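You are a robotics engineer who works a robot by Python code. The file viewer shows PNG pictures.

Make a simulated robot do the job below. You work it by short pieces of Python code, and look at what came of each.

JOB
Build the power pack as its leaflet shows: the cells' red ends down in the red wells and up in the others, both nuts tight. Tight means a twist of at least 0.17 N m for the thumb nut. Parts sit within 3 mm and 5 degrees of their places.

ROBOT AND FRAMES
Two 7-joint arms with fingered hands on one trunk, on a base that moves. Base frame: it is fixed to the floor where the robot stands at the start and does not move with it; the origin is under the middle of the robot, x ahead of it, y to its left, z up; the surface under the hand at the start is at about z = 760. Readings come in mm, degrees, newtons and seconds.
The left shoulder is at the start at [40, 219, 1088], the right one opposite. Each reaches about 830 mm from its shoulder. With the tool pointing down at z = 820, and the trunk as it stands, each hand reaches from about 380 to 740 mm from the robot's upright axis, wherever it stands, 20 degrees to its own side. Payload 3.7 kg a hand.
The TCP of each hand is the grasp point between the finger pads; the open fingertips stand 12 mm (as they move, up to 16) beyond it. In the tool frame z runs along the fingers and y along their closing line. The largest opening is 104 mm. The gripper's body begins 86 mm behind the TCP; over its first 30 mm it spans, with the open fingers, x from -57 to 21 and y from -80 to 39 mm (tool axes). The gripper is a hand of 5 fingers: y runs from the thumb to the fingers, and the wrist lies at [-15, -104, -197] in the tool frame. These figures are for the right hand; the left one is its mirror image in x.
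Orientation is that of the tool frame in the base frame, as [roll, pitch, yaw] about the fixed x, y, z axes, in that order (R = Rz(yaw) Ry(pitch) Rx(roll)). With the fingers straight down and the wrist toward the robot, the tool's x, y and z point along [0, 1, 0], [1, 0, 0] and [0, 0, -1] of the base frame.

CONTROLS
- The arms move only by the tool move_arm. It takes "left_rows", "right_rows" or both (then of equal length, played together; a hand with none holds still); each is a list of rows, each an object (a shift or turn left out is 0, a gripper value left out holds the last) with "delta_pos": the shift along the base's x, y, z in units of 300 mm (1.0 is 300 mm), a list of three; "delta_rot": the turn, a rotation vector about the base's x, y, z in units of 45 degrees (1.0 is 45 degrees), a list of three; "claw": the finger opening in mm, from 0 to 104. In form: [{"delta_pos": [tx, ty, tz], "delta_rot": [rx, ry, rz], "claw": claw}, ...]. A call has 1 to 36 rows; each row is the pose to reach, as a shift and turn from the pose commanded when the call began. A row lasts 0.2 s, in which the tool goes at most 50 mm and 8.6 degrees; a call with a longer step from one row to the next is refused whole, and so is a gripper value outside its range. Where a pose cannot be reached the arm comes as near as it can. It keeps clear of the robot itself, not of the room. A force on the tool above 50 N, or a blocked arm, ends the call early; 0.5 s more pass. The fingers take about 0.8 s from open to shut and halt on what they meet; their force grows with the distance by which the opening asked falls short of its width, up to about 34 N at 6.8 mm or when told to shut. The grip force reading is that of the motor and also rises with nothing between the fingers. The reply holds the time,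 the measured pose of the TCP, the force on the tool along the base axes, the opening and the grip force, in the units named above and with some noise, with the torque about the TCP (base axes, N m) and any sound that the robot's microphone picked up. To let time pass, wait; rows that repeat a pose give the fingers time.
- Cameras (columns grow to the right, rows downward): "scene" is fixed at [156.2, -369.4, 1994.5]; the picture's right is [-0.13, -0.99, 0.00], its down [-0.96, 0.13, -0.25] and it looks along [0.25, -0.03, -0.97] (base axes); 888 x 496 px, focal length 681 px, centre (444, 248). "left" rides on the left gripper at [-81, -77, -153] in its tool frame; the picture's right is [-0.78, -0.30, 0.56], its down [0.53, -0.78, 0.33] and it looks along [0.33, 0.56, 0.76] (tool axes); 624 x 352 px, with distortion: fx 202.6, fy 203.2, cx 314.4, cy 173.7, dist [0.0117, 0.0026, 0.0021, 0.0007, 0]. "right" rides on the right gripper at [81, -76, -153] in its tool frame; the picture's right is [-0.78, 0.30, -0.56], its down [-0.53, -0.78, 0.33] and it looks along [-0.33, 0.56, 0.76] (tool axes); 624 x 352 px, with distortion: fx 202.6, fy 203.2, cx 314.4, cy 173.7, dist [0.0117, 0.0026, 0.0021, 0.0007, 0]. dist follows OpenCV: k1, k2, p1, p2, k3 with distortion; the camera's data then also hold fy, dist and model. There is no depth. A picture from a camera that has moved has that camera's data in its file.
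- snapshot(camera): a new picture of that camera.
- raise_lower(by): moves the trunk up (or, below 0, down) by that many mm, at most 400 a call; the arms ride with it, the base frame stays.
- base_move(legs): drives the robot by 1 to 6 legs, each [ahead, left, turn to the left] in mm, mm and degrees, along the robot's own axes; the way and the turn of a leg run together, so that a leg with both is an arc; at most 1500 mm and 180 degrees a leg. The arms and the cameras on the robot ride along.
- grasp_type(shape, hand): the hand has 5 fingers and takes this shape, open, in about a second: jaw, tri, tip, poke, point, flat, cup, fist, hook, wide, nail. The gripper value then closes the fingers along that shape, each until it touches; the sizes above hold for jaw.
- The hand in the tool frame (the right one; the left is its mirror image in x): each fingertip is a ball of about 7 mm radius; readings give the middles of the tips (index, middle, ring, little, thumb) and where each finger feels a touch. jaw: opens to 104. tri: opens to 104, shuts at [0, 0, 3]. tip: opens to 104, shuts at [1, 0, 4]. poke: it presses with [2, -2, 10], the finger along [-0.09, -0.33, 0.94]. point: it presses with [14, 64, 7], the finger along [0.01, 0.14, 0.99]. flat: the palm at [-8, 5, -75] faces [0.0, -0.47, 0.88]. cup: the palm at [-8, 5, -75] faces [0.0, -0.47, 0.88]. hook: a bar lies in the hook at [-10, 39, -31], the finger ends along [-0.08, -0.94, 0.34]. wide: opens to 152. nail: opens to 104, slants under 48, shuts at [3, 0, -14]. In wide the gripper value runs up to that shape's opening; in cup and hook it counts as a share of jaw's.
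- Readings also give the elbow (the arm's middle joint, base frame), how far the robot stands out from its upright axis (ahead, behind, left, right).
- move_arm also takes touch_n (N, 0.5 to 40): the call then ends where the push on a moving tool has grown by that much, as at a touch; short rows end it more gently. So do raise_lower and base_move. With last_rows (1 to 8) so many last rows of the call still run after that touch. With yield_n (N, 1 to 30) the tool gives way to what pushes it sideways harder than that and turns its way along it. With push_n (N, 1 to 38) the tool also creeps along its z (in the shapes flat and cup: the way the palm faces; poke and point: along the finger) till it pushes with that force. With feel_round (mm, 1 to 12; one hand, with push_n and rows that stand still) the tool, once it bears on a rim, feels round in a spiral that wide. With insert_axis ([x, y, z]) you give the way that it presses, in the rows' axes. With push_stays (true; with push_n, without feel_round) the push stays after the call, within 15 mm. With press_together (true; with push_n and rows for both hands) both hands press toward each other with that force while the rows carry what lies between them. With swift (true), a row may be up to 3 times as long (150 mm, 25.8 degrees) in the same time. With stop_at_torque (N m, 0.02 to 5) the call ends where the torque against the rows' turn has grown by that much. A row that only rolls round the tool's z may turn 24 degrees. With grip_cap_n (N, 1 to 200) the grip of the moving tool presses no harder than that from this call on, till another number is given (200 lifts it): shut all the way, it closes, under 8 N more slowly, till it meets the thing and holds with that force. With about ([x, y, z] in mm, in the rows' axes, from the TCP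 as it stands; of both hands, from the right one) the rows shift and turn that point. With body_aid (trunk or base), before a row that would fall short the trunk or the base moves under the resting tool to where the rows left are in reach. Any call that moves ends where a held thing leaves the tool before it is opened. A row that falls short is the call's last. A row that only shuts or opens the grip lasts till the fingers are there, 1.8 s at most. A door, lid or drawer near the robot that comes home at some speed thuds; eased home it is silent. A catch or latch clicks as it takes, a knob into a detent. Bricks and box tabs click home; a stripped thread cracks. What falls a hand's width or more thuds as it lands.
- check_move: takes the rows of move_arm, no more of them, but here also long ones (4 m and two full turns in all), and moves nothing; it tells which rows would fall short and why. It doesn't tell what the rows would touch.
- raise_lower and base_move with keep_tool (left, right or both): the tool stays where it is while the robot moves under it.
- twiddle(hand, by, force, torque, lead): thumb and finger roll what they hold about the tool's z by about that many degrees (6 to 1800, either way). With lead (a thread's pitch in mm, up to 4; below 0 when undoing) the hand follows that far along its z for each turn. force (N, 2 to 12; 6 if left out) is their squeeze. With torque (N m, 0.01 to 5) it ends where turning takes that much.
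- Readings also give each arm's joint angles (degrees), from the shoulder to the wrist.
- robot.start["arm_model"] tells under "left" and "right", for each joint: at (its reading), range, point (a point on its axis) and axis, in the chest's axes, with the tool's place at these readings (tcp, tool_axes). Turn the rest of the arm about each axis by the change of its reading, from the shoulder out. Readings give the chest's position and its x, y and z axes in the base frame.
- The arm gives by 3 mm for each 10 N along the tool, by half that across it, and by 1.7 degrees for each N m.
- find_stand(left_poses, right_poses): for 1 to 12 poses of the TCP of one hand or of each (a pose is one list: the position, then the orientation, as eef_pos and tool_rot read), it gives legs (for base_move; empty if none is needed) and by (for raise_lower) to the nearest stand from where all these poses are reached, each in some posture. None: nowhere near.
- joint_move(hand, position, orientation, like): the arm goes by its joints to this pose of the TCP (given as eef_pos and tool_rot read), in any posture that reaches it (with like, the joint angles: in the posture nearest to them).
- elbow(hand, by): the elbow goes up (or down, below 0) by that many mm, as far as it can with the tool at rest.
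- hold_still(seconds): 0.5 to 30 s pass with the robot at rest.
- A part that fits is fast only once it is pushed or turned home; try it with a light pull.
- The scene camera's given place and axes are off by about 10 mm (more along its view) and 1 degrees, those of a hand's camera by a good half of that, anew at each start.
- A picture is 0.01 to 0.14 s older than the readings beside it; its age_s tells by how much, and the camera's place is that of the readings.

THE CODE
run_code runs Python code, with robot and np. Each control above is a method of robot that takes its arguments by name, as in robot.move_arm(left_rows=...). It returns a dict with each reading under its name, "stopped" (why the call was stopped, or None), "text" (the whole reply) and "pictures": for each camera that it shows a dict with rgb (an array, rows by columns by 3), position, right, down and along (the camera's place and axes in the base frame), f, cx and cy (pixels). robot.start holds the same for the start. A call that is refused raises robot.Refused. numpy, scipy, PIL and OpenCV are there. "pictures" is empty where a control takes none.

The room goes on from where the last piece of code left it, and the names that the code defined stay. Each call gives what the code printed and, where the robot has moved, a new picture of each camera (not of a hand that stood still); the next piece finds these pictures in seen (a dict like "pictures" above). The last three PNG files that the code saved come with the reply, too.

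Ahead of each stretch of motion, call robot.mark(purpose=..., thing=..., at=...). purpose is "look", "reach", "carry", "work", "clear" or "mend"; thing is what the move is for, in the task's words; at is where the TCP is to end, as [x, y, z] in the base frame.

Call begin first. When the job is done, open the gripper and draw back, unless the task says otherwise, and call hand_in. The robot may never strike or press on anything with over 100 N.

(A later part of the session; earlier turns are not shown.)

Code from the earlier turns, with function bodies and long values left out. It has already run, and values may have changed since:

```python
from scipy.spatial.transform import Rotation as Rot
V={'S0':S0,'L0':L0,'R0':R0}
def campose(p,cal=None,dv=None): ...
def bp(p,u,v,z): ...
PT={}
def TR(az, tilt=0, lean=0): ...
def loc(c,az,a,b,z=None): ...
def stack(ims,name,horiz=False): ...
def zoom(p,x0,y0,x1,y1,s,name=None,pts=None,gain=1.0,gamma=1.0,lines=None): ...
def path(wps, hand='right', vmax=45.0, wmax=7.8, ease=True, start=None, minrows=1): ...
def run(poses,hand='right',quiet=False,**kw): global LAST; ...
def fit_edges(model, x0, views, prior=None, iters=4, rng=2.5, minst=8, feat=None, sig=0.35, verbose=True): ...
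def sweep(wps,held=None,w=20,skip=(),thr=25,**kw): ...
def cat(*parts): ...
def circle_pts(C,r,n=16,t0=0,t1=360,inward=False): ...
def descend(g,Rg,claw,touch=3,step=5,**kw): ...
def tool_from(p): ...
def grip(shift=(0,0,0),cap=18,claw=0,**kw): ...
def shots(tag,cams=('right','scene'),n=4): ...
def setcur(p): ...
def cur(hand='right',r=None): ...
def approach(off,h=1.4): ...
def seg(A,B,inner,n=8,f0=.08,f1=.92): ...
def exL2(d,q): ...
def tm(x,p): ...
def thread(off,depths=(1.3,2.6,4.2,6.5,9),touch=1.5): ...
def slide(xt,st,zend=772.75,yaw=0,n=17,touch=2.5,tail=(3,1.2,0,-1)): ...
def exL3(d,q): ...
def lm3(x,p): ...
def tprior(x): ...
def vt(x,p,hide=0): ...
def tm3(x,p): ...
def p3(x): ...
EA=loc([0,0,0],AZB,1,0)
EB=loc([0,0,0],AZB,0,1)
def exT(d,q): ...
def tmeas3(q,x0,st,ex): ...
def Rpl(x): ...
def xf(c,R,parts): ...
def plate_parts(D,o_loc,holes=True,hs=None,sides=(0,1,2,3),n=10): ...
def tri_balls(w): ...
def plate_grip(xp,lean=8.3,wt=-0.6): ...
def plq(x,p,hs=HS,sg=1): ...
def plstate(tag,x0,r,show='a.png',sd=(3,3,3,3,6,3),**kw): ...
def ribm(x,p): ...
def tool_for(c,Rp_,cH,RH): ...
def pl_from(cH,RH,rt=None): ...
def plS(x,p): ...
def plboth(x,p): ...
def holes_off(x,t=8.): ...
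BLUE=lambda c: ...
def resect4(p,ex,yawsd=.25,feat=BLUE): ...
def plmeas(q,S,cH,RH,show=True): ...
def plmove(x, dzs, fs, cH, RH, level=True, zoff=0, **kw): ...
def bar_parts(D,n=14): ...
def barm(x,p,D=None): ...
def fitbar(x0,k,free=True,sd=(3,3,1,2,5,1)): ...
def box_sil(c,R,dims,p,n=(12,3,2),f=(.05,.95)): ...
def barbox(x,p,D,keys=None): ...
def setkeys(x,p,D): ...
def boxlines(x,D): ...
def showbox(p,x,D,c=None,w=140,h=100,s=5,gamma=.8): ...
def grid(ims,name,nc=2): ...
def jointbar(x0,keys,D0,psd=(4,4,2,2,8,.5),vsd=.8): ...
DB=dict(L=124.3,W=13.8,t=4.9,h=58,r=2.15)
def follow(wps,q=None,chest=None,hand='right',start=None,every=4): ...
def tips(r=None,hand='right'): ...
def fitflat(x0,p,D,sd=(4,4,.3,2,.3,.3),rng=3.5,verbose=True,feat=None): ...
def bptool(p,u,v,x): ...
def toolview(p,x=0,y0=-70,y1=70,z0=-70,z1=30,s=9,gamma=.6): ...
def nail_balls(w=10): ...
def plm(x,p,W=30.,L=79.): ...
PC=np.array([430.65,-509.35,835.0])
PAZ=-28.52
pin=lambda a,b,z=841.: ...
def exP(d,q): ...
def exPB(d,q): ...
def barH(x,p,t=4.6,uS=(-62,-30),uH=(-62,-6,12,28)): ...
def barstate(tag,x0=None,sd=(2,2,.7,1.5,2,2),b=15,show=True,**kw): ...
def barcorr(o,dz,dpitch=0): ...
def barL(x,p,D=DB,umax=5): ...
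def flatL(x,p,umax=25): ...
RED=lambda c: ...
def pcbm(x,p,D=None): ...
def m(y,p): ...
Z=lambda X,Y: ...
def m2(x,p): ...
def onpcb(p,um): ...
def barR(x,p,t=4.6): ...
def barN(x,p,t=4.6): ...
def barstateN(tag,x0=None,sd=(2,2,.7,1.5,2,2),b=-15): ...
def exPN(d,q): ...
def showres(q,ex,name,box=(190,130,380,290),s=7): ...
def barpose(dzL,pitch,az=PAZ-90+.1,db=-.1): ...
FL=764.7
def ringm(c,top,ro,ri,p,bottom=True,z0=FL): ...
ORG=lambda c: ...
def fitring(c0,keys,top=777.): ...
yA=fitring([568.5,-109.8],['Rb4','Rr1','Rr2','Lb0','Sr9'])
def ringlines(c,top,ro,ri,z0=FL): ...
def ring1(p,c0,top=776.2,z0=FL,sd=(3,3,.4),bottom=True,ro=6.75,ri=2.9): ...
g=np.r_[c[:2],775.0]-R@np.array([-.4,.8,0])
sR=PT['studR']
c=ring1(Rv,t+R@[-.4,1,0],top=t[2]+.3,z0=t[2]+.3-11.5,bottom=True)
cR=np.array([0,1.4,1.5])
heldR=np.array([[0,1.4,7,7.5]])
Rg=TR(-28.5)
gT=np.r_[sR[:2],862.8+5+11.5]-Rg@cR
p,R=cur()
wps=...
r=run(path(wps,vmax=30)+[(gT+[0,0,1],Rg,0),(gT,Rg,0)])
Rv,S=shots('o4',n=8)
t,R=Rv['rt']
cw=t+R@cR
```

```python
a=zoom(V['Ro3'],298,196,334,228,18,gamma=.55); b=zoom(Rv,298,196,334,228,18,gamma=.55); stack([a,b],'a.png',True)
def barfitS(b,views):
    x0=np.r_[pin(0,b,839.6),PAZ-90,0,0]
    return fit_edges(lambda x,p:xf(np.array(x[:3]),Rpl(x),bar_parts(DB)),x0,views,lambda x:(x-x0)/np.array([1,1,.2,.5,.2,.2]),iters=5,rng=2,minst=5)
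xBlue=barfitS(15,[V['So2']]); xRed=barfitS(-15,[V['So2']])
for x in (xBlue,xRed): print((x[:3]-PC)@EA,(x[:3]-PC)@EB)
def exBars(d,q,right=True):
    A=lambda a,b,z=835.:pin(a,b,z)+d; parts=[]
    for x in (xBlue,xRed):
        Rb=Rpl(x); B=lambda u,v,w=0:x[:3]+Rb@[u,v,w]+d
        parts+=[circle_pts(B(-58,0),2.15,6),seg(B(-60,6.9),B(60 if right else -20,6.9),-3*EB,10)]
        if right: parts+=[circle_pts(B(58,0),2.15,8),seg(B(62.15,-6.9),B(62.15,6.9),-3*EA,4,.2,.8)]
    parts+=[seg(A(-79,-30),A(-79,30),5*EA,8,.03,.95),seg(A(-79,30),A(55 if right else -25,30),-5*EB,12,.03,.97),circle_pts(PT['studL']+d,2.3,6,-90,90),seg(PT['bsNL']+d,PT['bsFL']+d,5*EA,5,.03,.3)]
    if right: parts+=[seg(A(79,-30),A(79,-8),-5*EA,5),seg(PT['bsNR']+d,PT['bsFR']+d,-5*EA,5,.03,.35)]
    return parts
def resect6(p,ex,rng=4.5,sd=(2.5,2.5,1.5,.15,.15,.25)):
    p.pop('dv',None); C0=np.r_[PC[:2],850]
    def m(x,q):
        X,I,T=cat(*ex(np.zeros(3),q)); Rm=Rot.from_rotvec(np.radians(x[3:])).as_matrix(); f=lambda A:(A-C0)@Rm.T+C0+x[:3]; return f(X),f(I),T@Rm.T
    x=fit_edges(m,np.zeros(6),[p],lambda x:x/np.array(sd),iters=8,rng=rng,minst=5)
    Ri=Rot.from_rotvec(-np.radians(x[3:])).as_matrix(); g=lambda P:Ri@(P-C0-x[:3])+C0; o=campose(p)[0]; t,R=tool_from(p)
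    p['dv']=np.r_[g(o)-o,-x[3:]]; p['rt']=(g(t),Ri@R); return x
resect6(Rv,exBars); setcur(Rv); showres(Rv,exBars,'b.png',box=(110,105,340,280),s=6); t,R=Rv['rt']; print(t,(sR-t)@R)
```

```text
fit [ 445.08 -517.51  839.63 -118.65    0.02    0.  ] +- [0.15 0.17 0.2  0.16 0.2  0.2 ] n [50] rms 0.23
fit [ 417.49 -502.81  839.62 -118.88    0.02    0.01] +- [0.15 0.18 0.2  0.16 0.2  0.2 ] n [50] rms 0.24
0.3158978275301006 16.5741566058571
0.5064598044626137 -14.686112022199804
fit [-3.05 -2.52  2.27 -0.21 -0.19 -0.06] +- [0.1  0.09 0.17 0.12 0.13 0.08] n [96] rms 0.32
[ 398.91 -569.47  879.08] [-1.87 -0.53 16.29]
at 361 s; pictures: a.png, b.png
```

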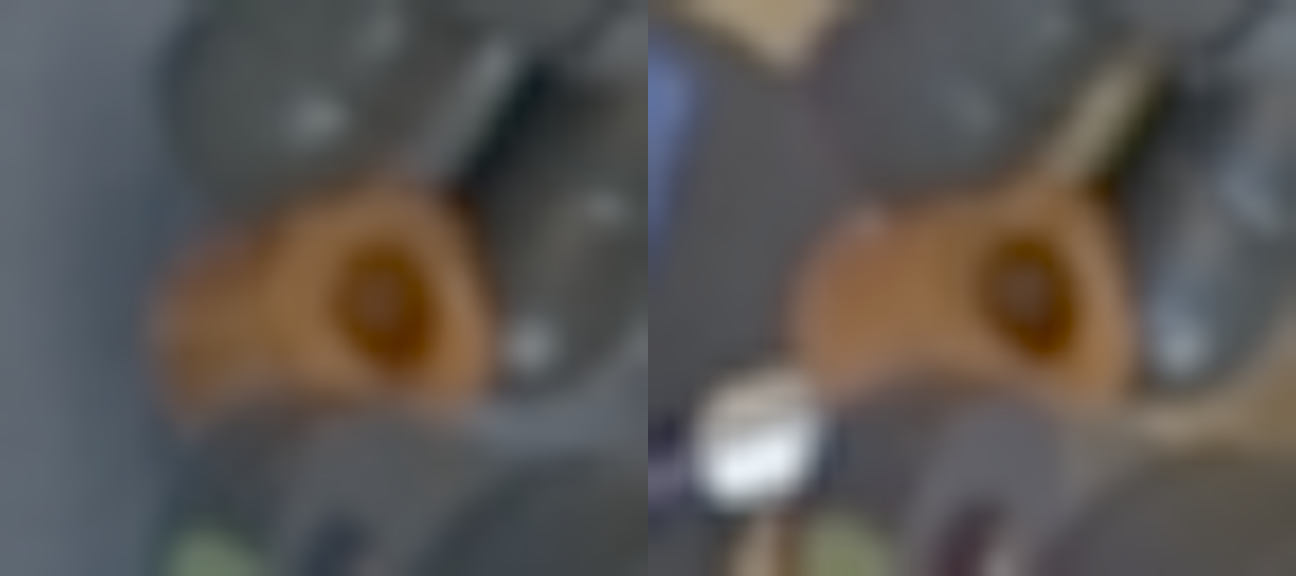

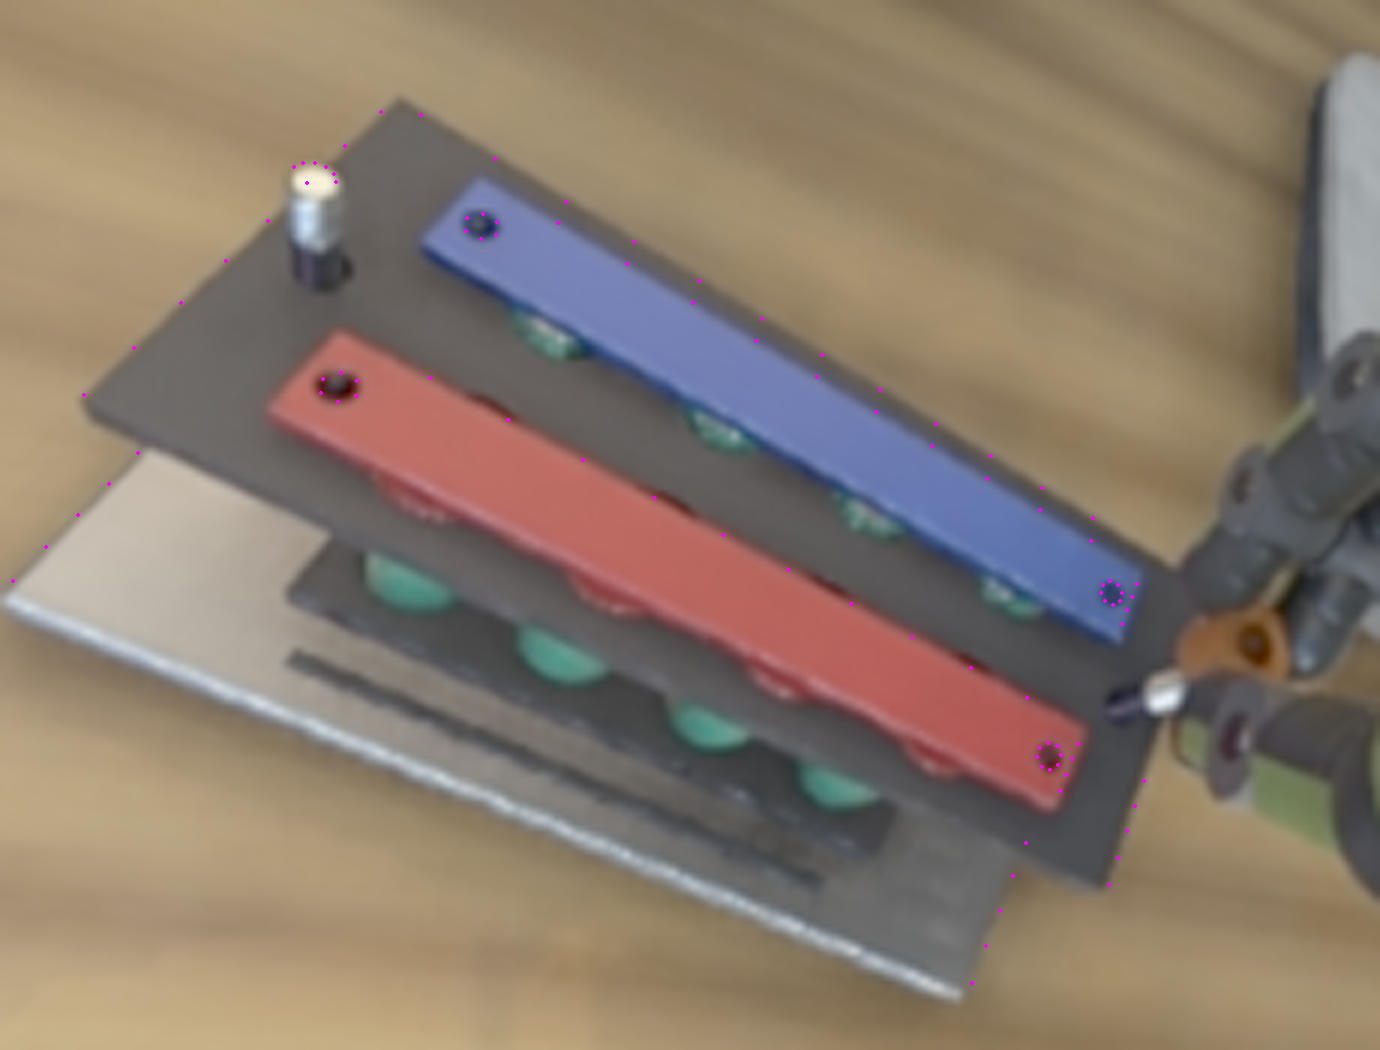

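```python
RH_=11.5
def ringT(x,p):
    t,R=p['rt']; T=t+R@np.array(x[:3]); d=R@np.array([np.tan(np.radians(x[3])),np.tan(np.radians(x[4])),1]); d/=np.linalg.norm(d); B=T+d*RH_
    e1=np.cross(d,R[:,1]); e1/=np.linalg.norm(e1); e2=np.cross(d,e1); a=np.radians(np.linspace(0,360,12,endpoint=False)); e=np.outer(np.cos(a),e1)+np.outer(np.sin(a),e2)
    o=campose(p)[0]; w=o-B; w-=(w@d)*d; w/=np.linalg.norm(w); v=np.cross(d,w); sg=np.sign(v@R[:,1])
    a=np.radians(np.linspace(-15,70,7)); eb_=np.outer(np.cos(a),w)+sg*np.outer(np.sin(a),v)
    a=np.radians(np.linspace(175,235,5)); et=np.outer(np.cos(a),w)+sg*np.outer(np.sin(a),v)
    return cat((T+2.9*e,T+6*e,np.cross(d,e)),(B+6.75*eb_,B-8*d+0*eb_,np.cross(d,eb_)),(T+6.75*et,T+0*et,np.cross(d,et)))
def ringpose(p,x0=(-.5,1.6,1.8,0,0),sd=(.7,.7,.6,4,5),show='a.png',stud=None):
    x0=np.array(x0,float); x=fit_edges(ringT,x0,[p],lambda x:(x-x0)/np.array(sd),iters=7,rng=2.2,minst=4,feat=lambda c:c[...,0]-.6*c[...,2])
    t,R=p['rt']; d=np.array([np.tan(np.radians(x[3])),np.tan(np.radians(x[4])),1]); d/=np.linalg.norm(d); B=x[:3]+d*RH_
    a=np.linspace(0,2*np.pi,25); e1=np.cross(d,[0,1,0]); e2=np.cross(d,e1); C=lambda c,r:t+(c+r*(np.outer(np.cos(a),e1)+np.outer(np.sin(a),e2)))@R.T
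    ls=[C(x[:3],6.75),C(x[:3],2.9),C(B,6.75),C(B,3.4)]+(ringlines(stud,862.8,3,2.3,835) if stud is not None else [])
    zoom(p,288,196,334,232,24,show,gamma=.55,lines=ls); return x,B
xg,B=ringpose(Rv,stud=sR); print(B,(sR-t)@R)
xg3,B3=ringpose(V['Ro3'],show='b.png'); print(B3)
```

```text
fit [-0.71  2.34  1.46 -0.1  -0.57] +- [0.3  0.28 0.49 1.46 2.4 ] n [24] rms 0.23
[-0.73  2.23 12.96] [-1.87 -0.53 16.29]
fit [-0.88  2.04  1.56 -1.91 -2.28] +- [0.3  0.28 0.49 1.4  2.04] n [24] rms 0.15
[-1.26  1.59 13.05]
at 361 s; pictures: a.png, b.png
```

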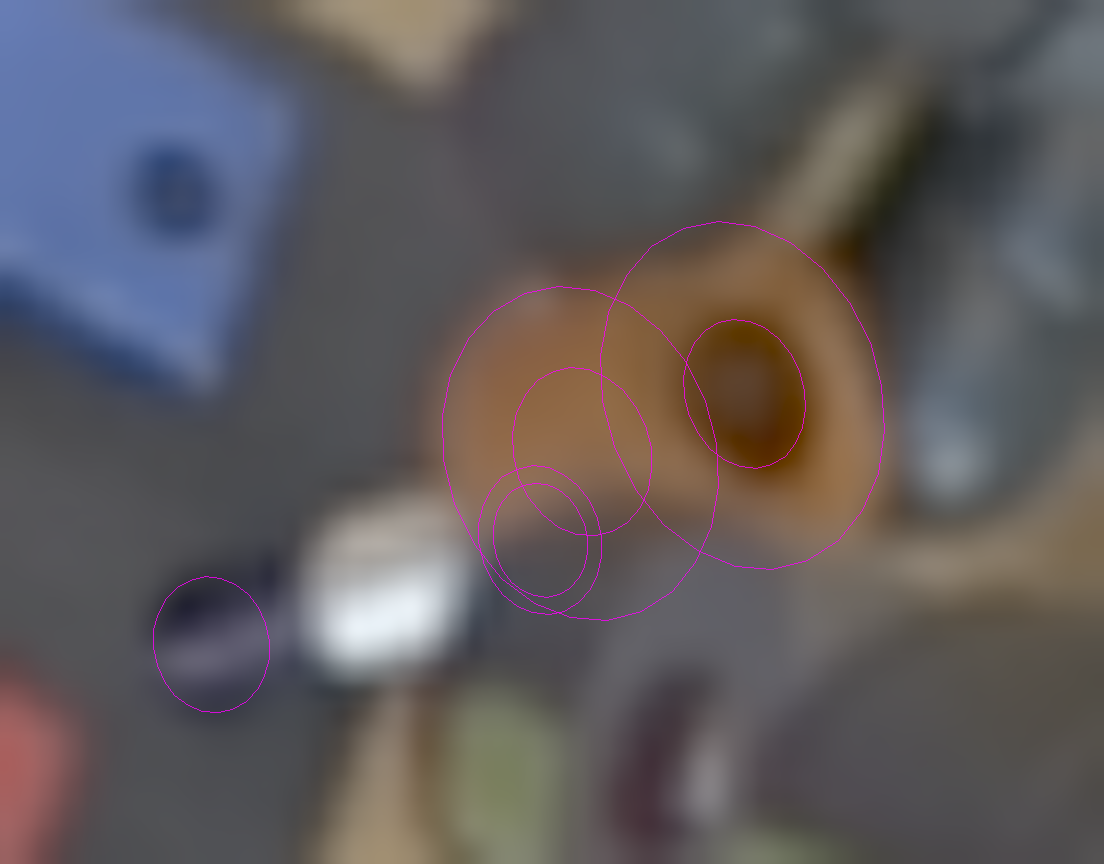

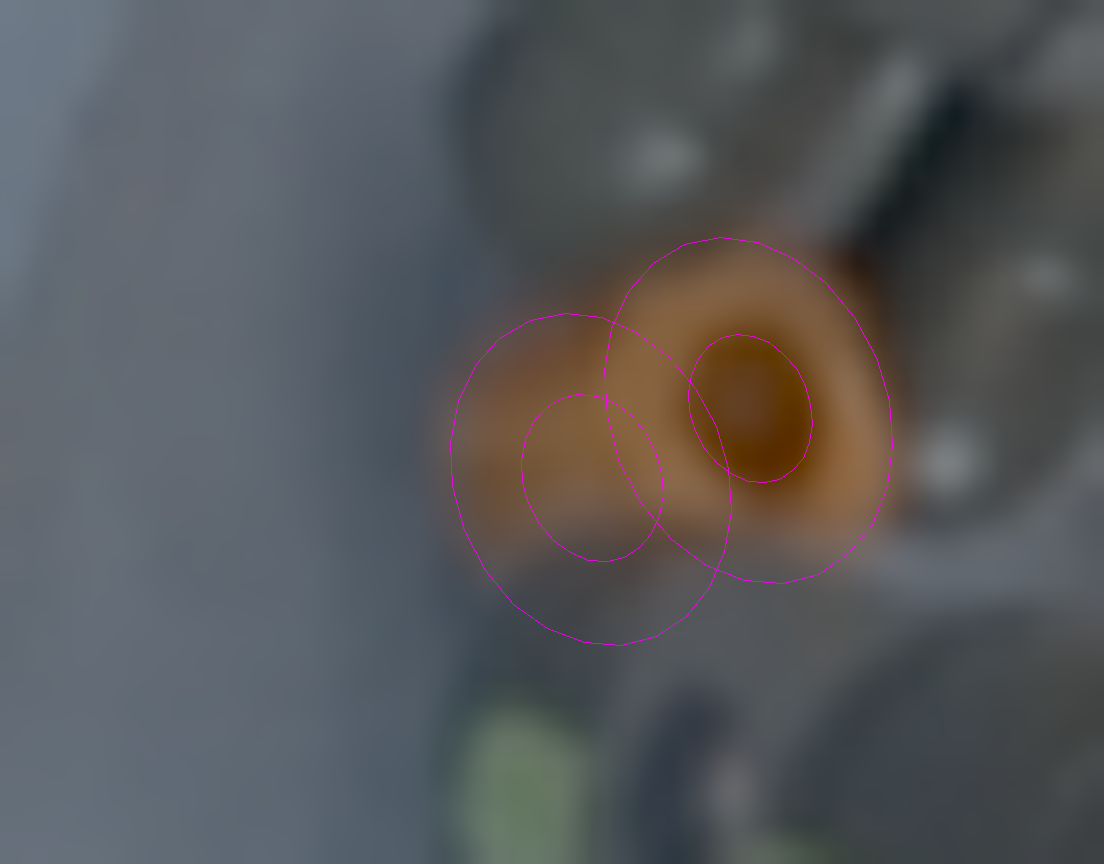

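```python
def studoff(p,B,st):
    t,R=p['rt']; d=(t+R@B)-st; print('ring bottom - stud top (a,b,z)',round(d@EA,2),round(d@EB,2),round(d[2],2)); return d
B=np.array([-.55,2.15,12.7]); off=studoff(Rv,B,sR)
r=approach(off,h=1.6); Rv=shots('o5',('right',),8)[0]; resect6(Rv,exBars); setcur(Rv)
xg,B=ringpose(Rv,x0=(-.5,2.1,1.2,0,0),sd=(.7,.7,.3,3,3),stud=sR); off=studoff(Rv,B,sR)
```

```text
ring bottom - stud top (a,b,z) -1.3 2.71 3.58
t 362.2 stopped: None | pos [393.7, -571.4, 879.8] rot [180.0, -0.2, 61.3] F [-0.9, -0.4, -1.6] T [-0.01, -0.03, -0.01] w 3.5 gf 4.2
  q [108.1, 98.4, -90.2, 102.7, 71.6, -76.4, 32.5] tips [8.9, 9.9, 4.1] [1.1, -10.1, 3.1] chest [-0.1, -2.4, 995.9]
  >> right_touch: [[6.4, 6.0, 4.3], [-3.8, 5.1, 4.2], -, -, [0.9, -5.2, 2.2]]
  >> right joints allow a turn about the tool's z of: [130.0, -120.0]
fit [ 0.13 -1.44  0.71 -0.27 -0.17  0.06] +- [0.1  0.09 0.17 0.12 0.13 0.08] n [96] rms 0.31
fit [-0.58  2.22  1.19 -1.02  2.89] +- [0.21 0.2  0.28 1.44 2.19] n [24] rms 0.29
ring bottom - stud top (a,b,z) 0.94 1.17 2.02
at 362 s; pictures: scene, a.png
```

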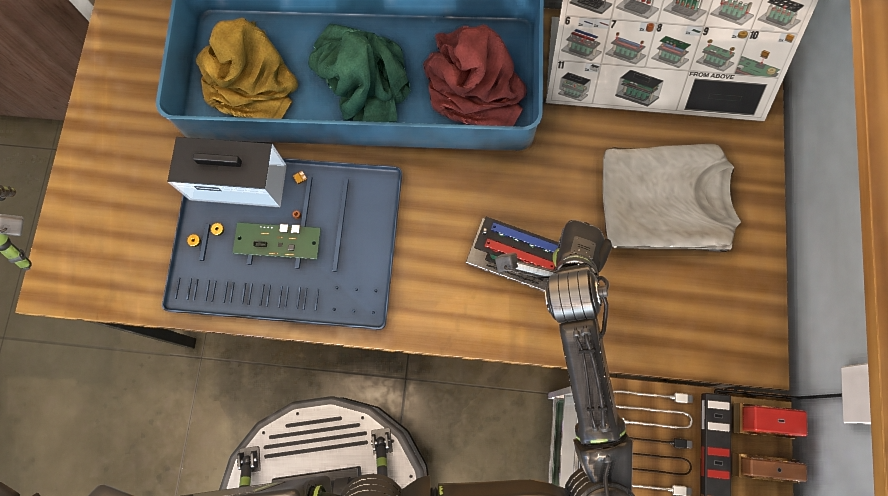

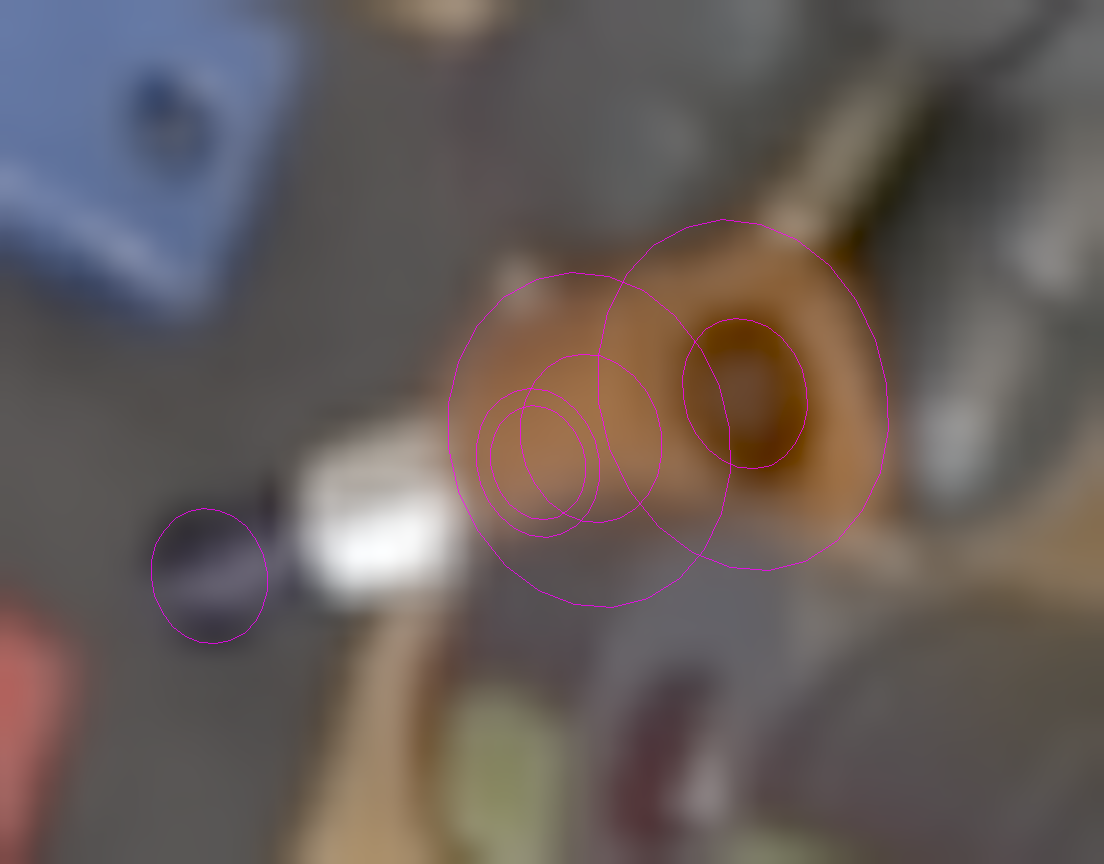

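```python
off2=.8*EA+.9*EB+[0,0,2.0]
r=thread(off2,depths=(1.3,2.6,4.5,8,12,16,20,23,24.3),touch=1.5)
Rv=shots('o6',('right',),6)[0]; resect6(Rv,exBars); setcur(Rv)
xg,B=ringpose(Rv,x0=(-.5,2.1,1.2,0,0),sd=(.7,.7,1,3,3),stud=sR); off=studoff(Rv,B,sR)
```

```text
t 364.8 stopped: stopped in row 10 (right hand): the force on the tool changed by as much as was asked; the commanded pose now lies on the row's line, as far along as the tool got | pos [393.3, -570.2, 864.4] rot [180.0, -0.2, 61.3] F [2.1, -1.1, 0.0] T [-0.02, -0.05, 0.0] w 3.5 gf 3.8
  q [106.4, 99.4, -91.5, 103.9, 70.8, -73.6, 33.7] tips [9.0, 10.3, 4.2] [1.8, -10.0, 2.3] chest [0.0, -2.5, 995.9]
  >> right_touch: [[5.5, 6.2, 4.4], [-3.9, 6.0, 3.7], -, -, [0.0, -4.4, 3.0]]
  >> right joints allow a turn about the tool's z of: [140.0, -120.0]
  >> stopped in row 10 (right hand): the force on the tool changed by as much as was asked; the commanded pose now lies on the row's line, as far along as the tool got
fit [-1.92 -1.25  0.97 -0.24 -0.19 -0.12] +- [0.1  0.09 0.15 0.12 0.13 0.09] n [96] rms 0.34
fit [-0.93  2.42  1.07  1.42 -2.29] +- [0.38 0.37 0.65 1.52 2.19] n [24] rms 0.31
ring bottom - stud top (a,b,z) -0.26 -1.17 -13.86
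at 365 s; pictures: scene, right, a.png
```

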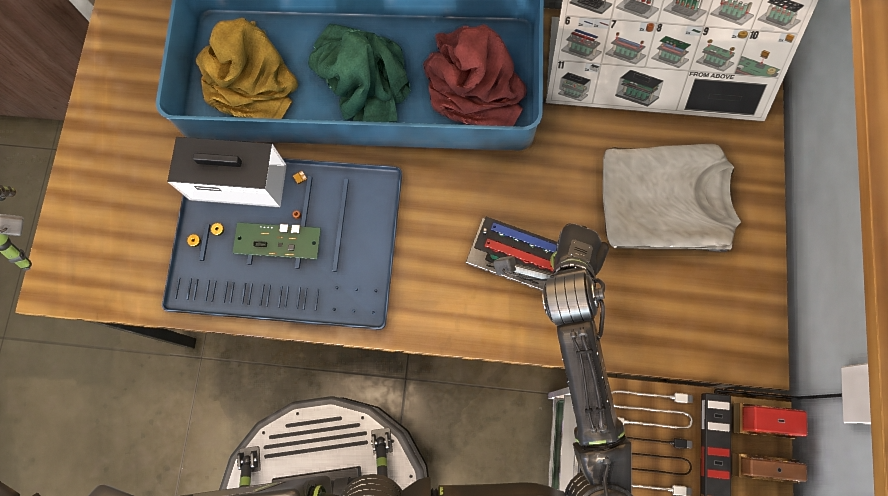

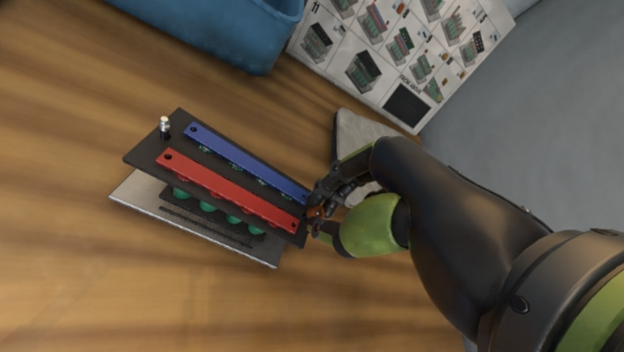

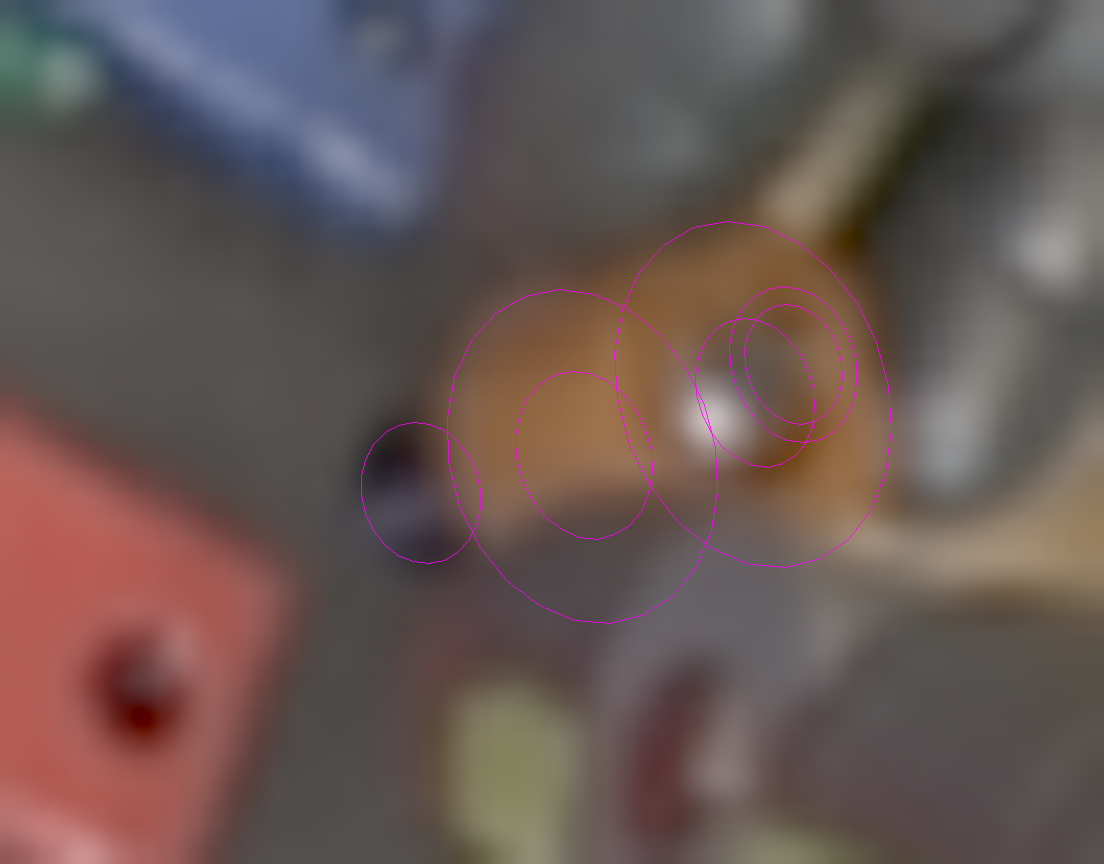

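```python
p,R=cur(); s=.7*EB
r=run([(p+s-[0,0,h],R,None) for h in (1,4.5,8,10.5)],touch_n=2.5)
# release and go on: thumb just behind ring A, to push it out of its corner
eaT=loc([0,0,0],-12.7,1,0); ebT=loc([0,0,0],-12.7,0,1)
rA=np.r_[yA[:2],776.2]; dpush=-8.5*eaT+13*ebT; u=dpush/np.linalg.norm(dpush)
Rg=TR(-10.7); th=np.array([-.3,-20.3,2.8]); gA=np.r_[(rA-12.5*u)[:2],796]-Rg@th
p,R=cur(); wps=[(p+[6,8,38],R,24),(np.array([470,-440,888.]),TR(-22),24),(gA+[-12,-50,36],Rg,24),(gA+[0,0,7],Rg,24)]
sweep([(p+[0,0,12],R,24)]+wps+[(gA-[0,0,15],Rg,24),(gA-[0,0,15]+dpush,Rg,24)],w=24,skip=('tray','table','plate')); print(gA)
```

```text
t 365.9 stopped: stopped in row 3 (right hand): the force on the tool changed by as much as was asked; the commanded pose now lies on the row's line, as far along as the tool got | pos [394.2, -570.9, 862.9] rot [180.0, -0.2, 61.3] F [0.3, -0.5, -0.5] T [-0.02, -0.01, 0.0] w 3.5 gf 4.2
  q [106.0, 99.3, -91.5, 103.8, 70.8, -73.3, 33.8] tips [9.0, 10.3, 4.2] [1.8, -10.0, 2.3] chest [-0.1, -2.5, 995.9]
  >> right_touch: [[5.7, 6.7, 3.9], [-3.8, 4.1, 4.3], -, -, [-0.1, -3.9, 3.3]]
  >> right joints allow a turn about the tool's z of: [140.0, -120.0]
  >> stopped in row 3 (right hand): the force on the tool changed by as much as was asked; the commanded pose now lies on the row's line, as far along as the tool got
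clear {'studR': (7.6, 0.01), 'F4': (24.0, 0.01), 'studL': (19.6, 0.31), 'cover': (9.8, 1.0), 'pcb': (4.3, 0.97)} rows 14
[ 575.86 -118.5   798.8 ]
at 366 s; pictures: scene
```

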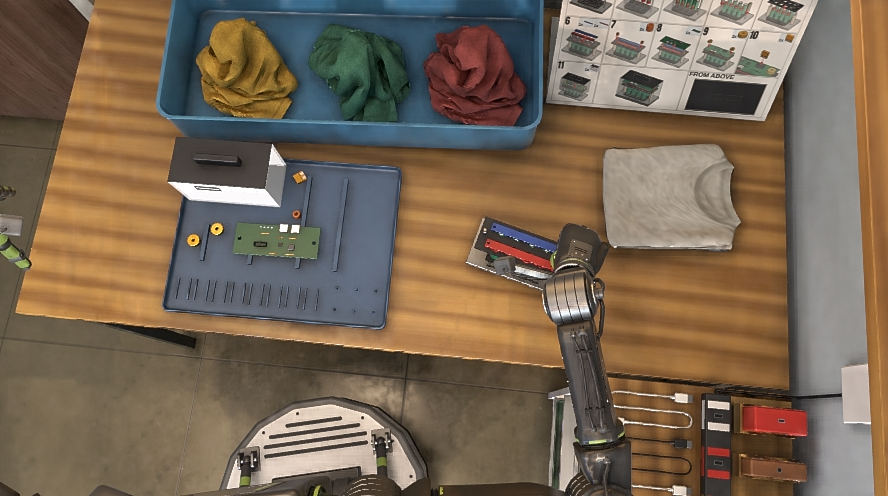

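```python
p,R=cur(); r=run([(p-[0,0,h],R,None) for h in (3,6.5,9,10)],touch_n=2.5)
p,R=cur(); robot.mark(purpose='reach',thing='second orange ring',at=list(map(float,gA.round())))
wps=[(p+[6,8,38],R,24),(np.array([470,-440,888.]),TR(-22),24),(gA+[-12,-50,36],Rg,24),(gA+[0,0,7],Rg,24)]
if p[2]<857:
    ps=[(p,R,20),(p+[0,0,6],R,24),(p+[0,0,20],R,24)]+path(wps,start=(p+[0,0,20],R))+[(gA+[0,0,2],Rg,24),(gA,Rg,24)]
    r=run(ps); Rv,S=shots('o7',n=6); print(r['right_fingertips'])
    c=ring1(Rv,rA); t,R=Rv['rt']; print((c-t)@R); ti,tt=tips(); print('thumb-ring',(tt-c)@eaT,(tt-c)@ebT,tt[2])
    zoom(Rv,250,150,370,270,9,'a.png',gamma=.7,lines=ringlines(c,c[2],6.75,2.9)); zoom(S,455,200,595,305,9,'b.png',gamma=.7)
```

```text
t 367.0 stopped: None | pos [393.7, -570.5, 853.1] rot [180.0, -0.2, 61.3] F [0.0, 0.2, 0.6] T [-0.01, -0.01, 0.0] w 3.9 gf 3.7
  q [105.2, 99.6, -92.3, 104.0, 70.4, -71.6, 34.3] tips [9.3, 9.8, 4.5] [0.5, -10.0, 3.1] chest [-0.2, -2.3, 996.0]
  >> right_touch: [[6.4, 7.9, 5.5], [-5.2, 4.4, 4.1], -, -, [-1.9, -5.2, 3.0]]
  >> right joints allow a turn about the tool's z of: [140.0, -120.0]
t 372.3 stopped: None | pos [577.6, -118.2, 799.3] rot [-179.5, 0.1, 79.3] F [0.5, -1.1, -0.3] T [-0.03, 0.0, 0.06] w 25.0 gf 0.1
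  q [93.7, 31.3, -94.9, 95.0, 56.9, -78.0, 79.1] tips [9.0, 19.4, 3.5] [0.0, -21.0, 2.6] chest [2.4, 1.7, 996.6]
  >> right joints allow a turn about the tool's z of: [110.0, -130.0]
[[9.0, 19.4, 3.5], [-7.4, 18.6, 4.3], [-25.8, -7.3, -55.2], [-35.2, -8.5, -61.9], [0.0, -21.0, 2.6]]
fit [ 566.3  -110.56  776.14] +- [0.15 0.25 0.39] n [26] rms 0.27
[  5.43 -11.43  22.76]
thumb-ring 5.763503237133289 -9.212722284976904 796.3657427483536
at 372 s; pictures: scene, right, a.png, b.png
```

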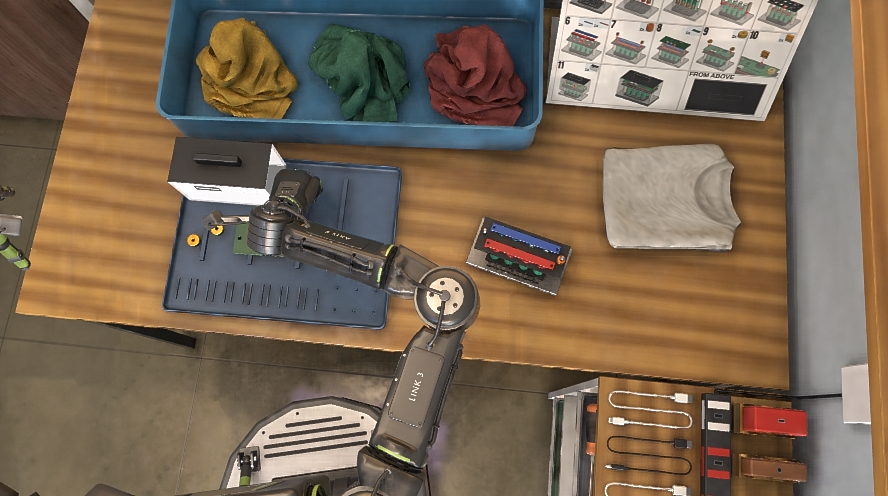

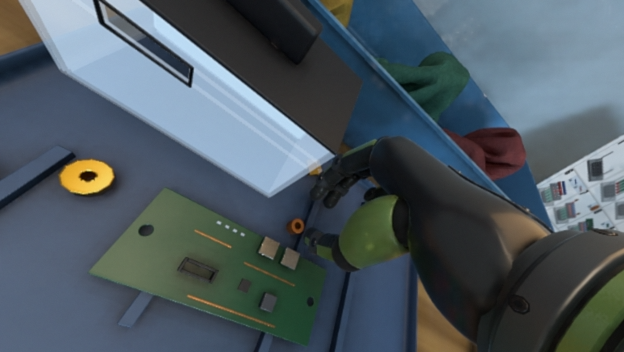

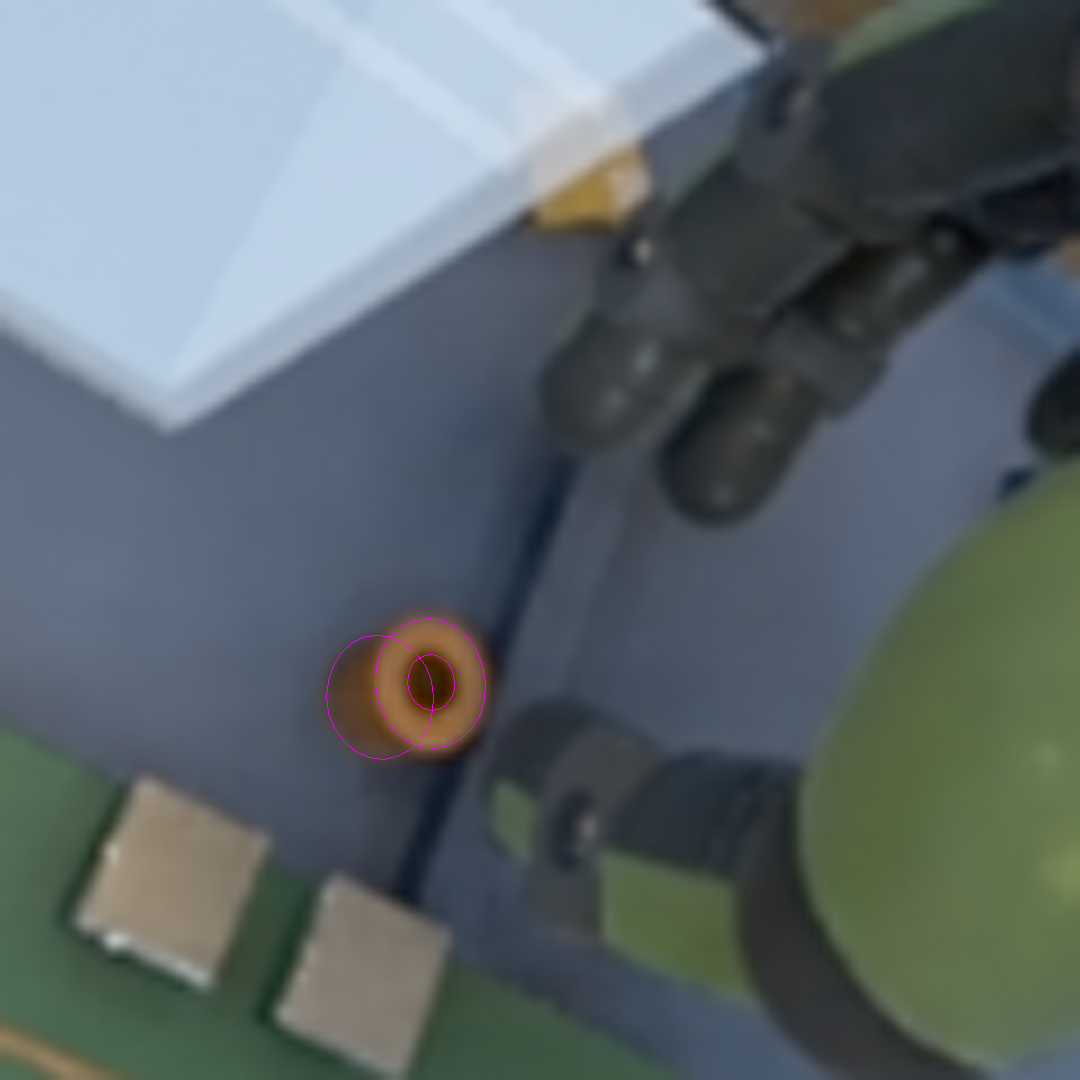

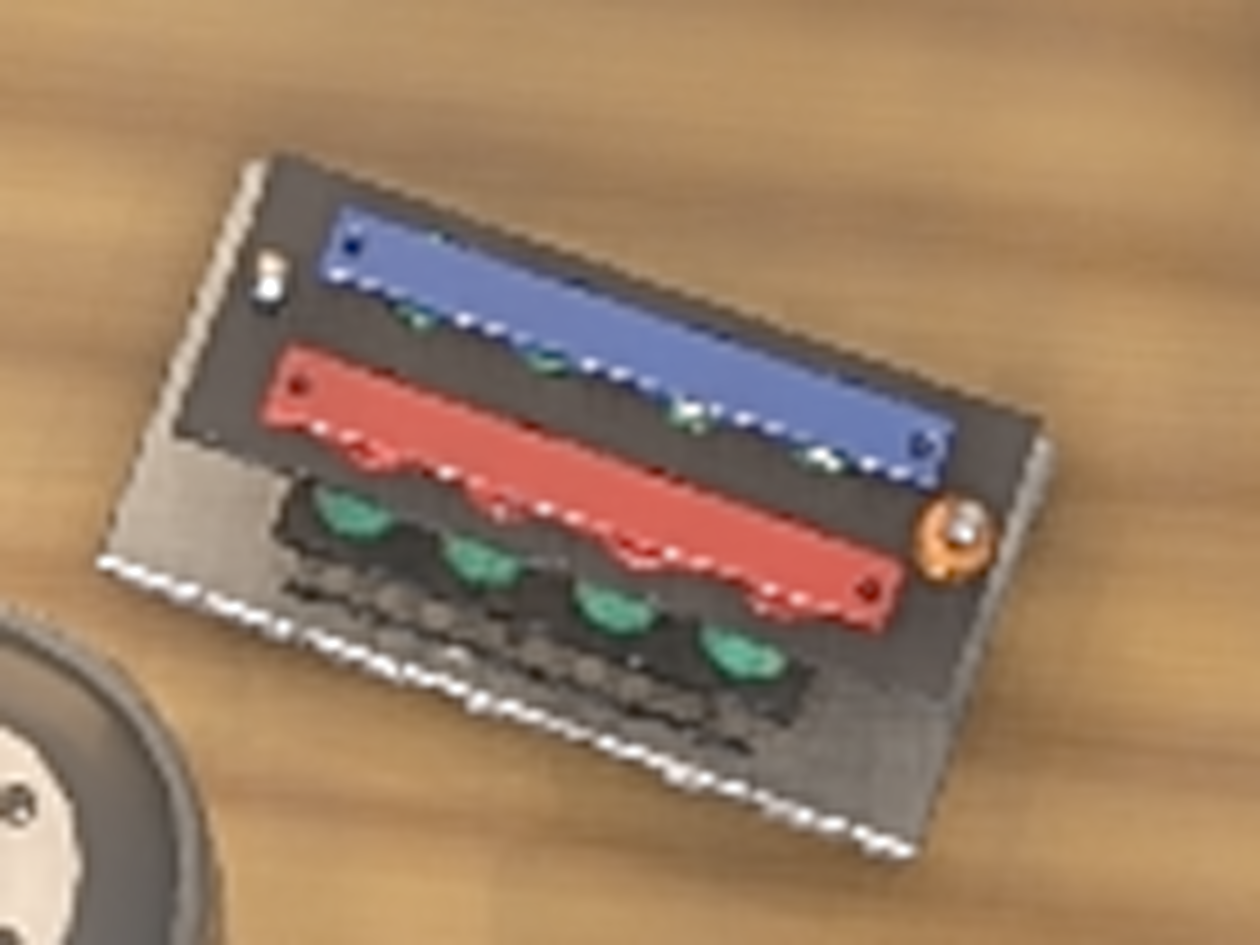

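```python
p,R=cur(); g=p-.5*eaT-1.3*ebT; g[2]=p[2]+781.6-tt[2]
robot.mark(purpose='work',thing='second orange ring',at=list(map(float,(g+dpush).round())))
r=descend(g,R,None,touch=1.5,step=5)
if r['stopped'] is None:
    p,R=cur(); d=u*17.5; r=run([(p+d*k,R,None) for k in (.2,.45,.7,.9,1)],touch_n=3)
Rv=shots('o8',('right',),6)[0]; ti,tt=tips()
zoom(Rv,250,150,370,270,9,'a.png',gamma=.7,pts={'exp':c+dpush,'was':c})
```

```text
t 373.3 stopped: None | pos [574.1, -116.2, 786.0] rot [-179.5, 0.1, 79.3] F [0.3, -0.1, 0.1] T [0.0, 0.05, -0.01] w 25.0 gf 0.1
  q [92.3, 31.2, -95.4, 95.1, 55.3, -77.2, 80.1] tips [9.0, 19.4, 3.5] [0.0, -21.0, 2.6] chest [2.4, 1.8, 996.6]
  >> right joints allow a turn about the tool's z of: [110.0, -130.0]
t 374.6 stopped: None | pos [590.6, -111.4, 783.4] rot [-179.5, 0.1, 79.3] F [-0.2, 0.6, -0.2] T [0.01, -0.01, 0.0] w 25.0 gf 0.1
  q [91.7, 28.8, -95.0, 90.3, 55.6, -76.0, 78.0] tips [9.0, 19.4, 3.5] [0.0, -21.0, 2.6] chest [2.5, 1.8, 996.6]
  >> right joints allow a turn about the tool's z of: [100.0, -120.0]
at 375 s; pictures: scene, right, a.png
```

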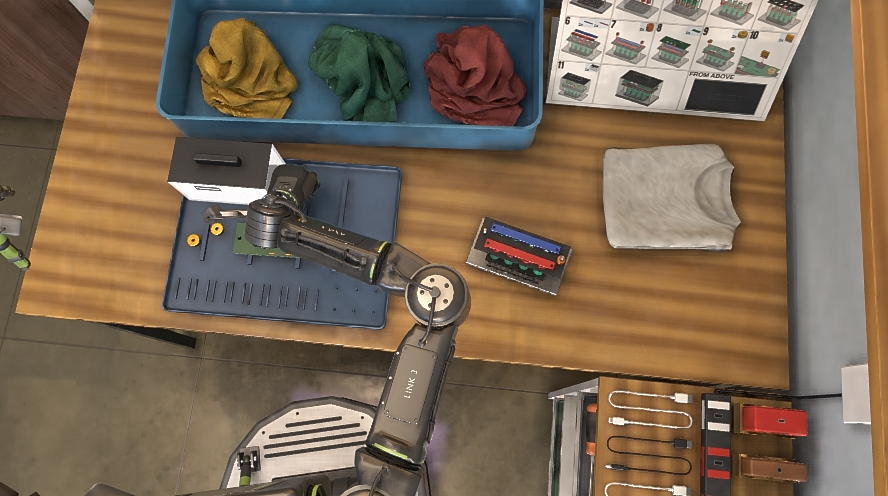

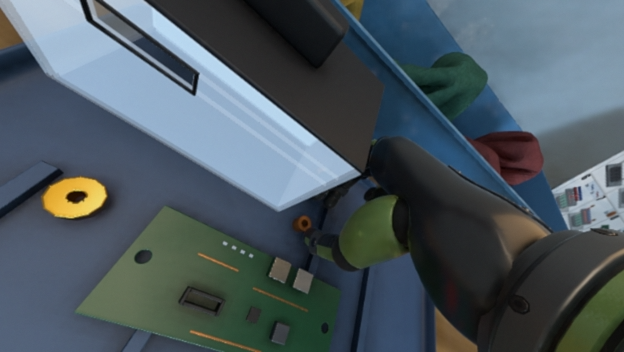

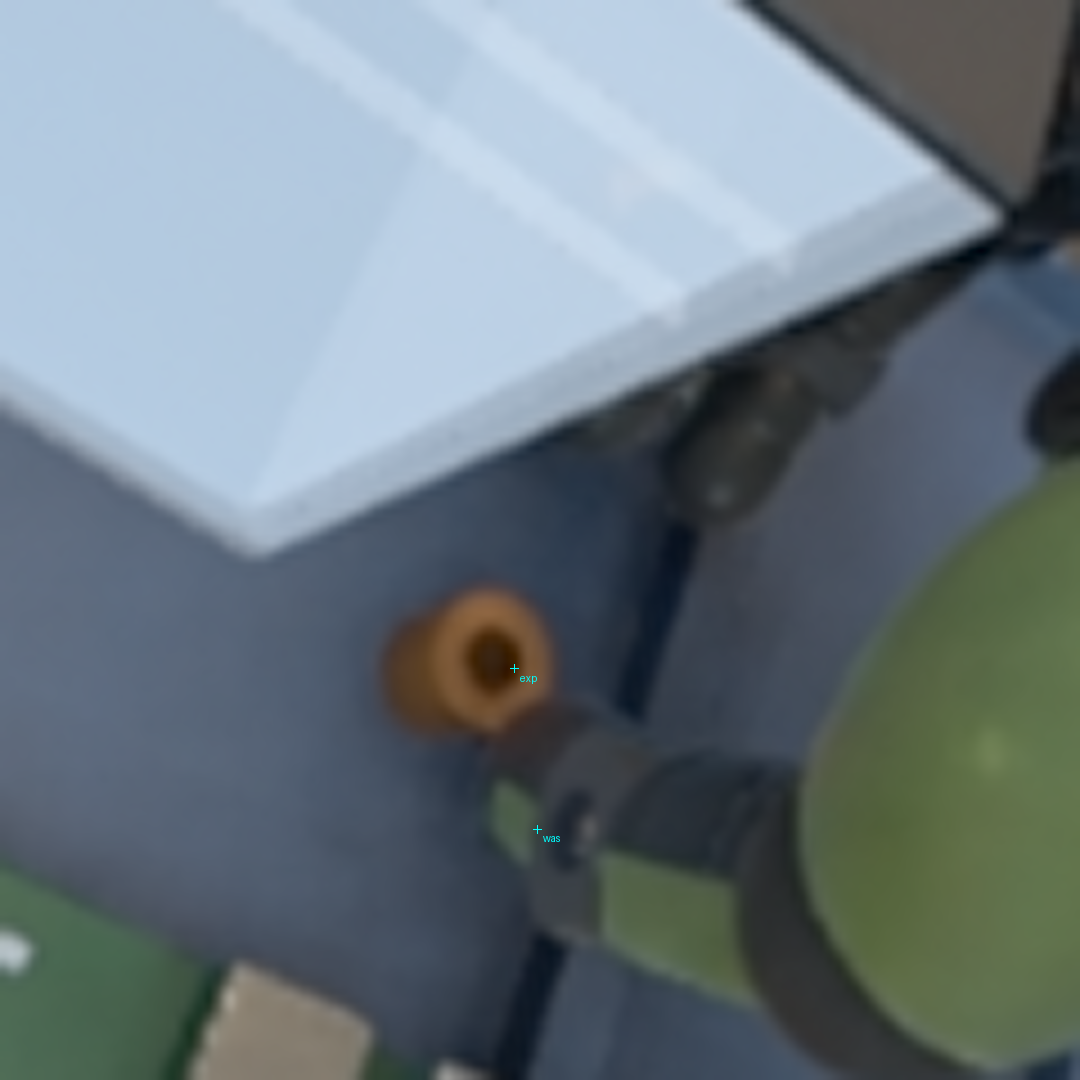

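```python
c2=ring1(Rv,c+dpush-2*eaT); t,R=Rv['rt']; print((c2-c)@eaT,(c2-c)@ebT)
Z=lambda X,Y:(250+(X+.5)/9-.5,150+(Y+.5)/9-.5)
cb=bp(Rv,*Z(258,558),FL); print('cover bottom corner',cb,(cb-c2)@eaT,(cb-c2)@ebT)
xc0=np.array([650.2,-3,818.3,-102.7,0,0]); DC=dict(L=175,W=86,t=107)
ims=[]
for k in ('So7','Rr1','Ro2','Ro8','Rb3','Lr8'):
    ims.append(zoom(V[k],*((150,125,320,220) if k[0]=='S' else (0,0,624,352)),4 if k[0]=='S' else 1.1,gamma=.8,lines=boxlines(xc0,DC)))
grid(ims,'a.png')
```

```text
fit [ 581.17 -102.41  776.1 ] +- [0.17 0.27 0.39] n [24] rms 0.29
-11.222873979611993 12.708873368817272
cover bottom corner [587.17 -79.83 764.7 ] -23.348701632729878 0.8919579728324265
at 375 s; pictures: a.png
```

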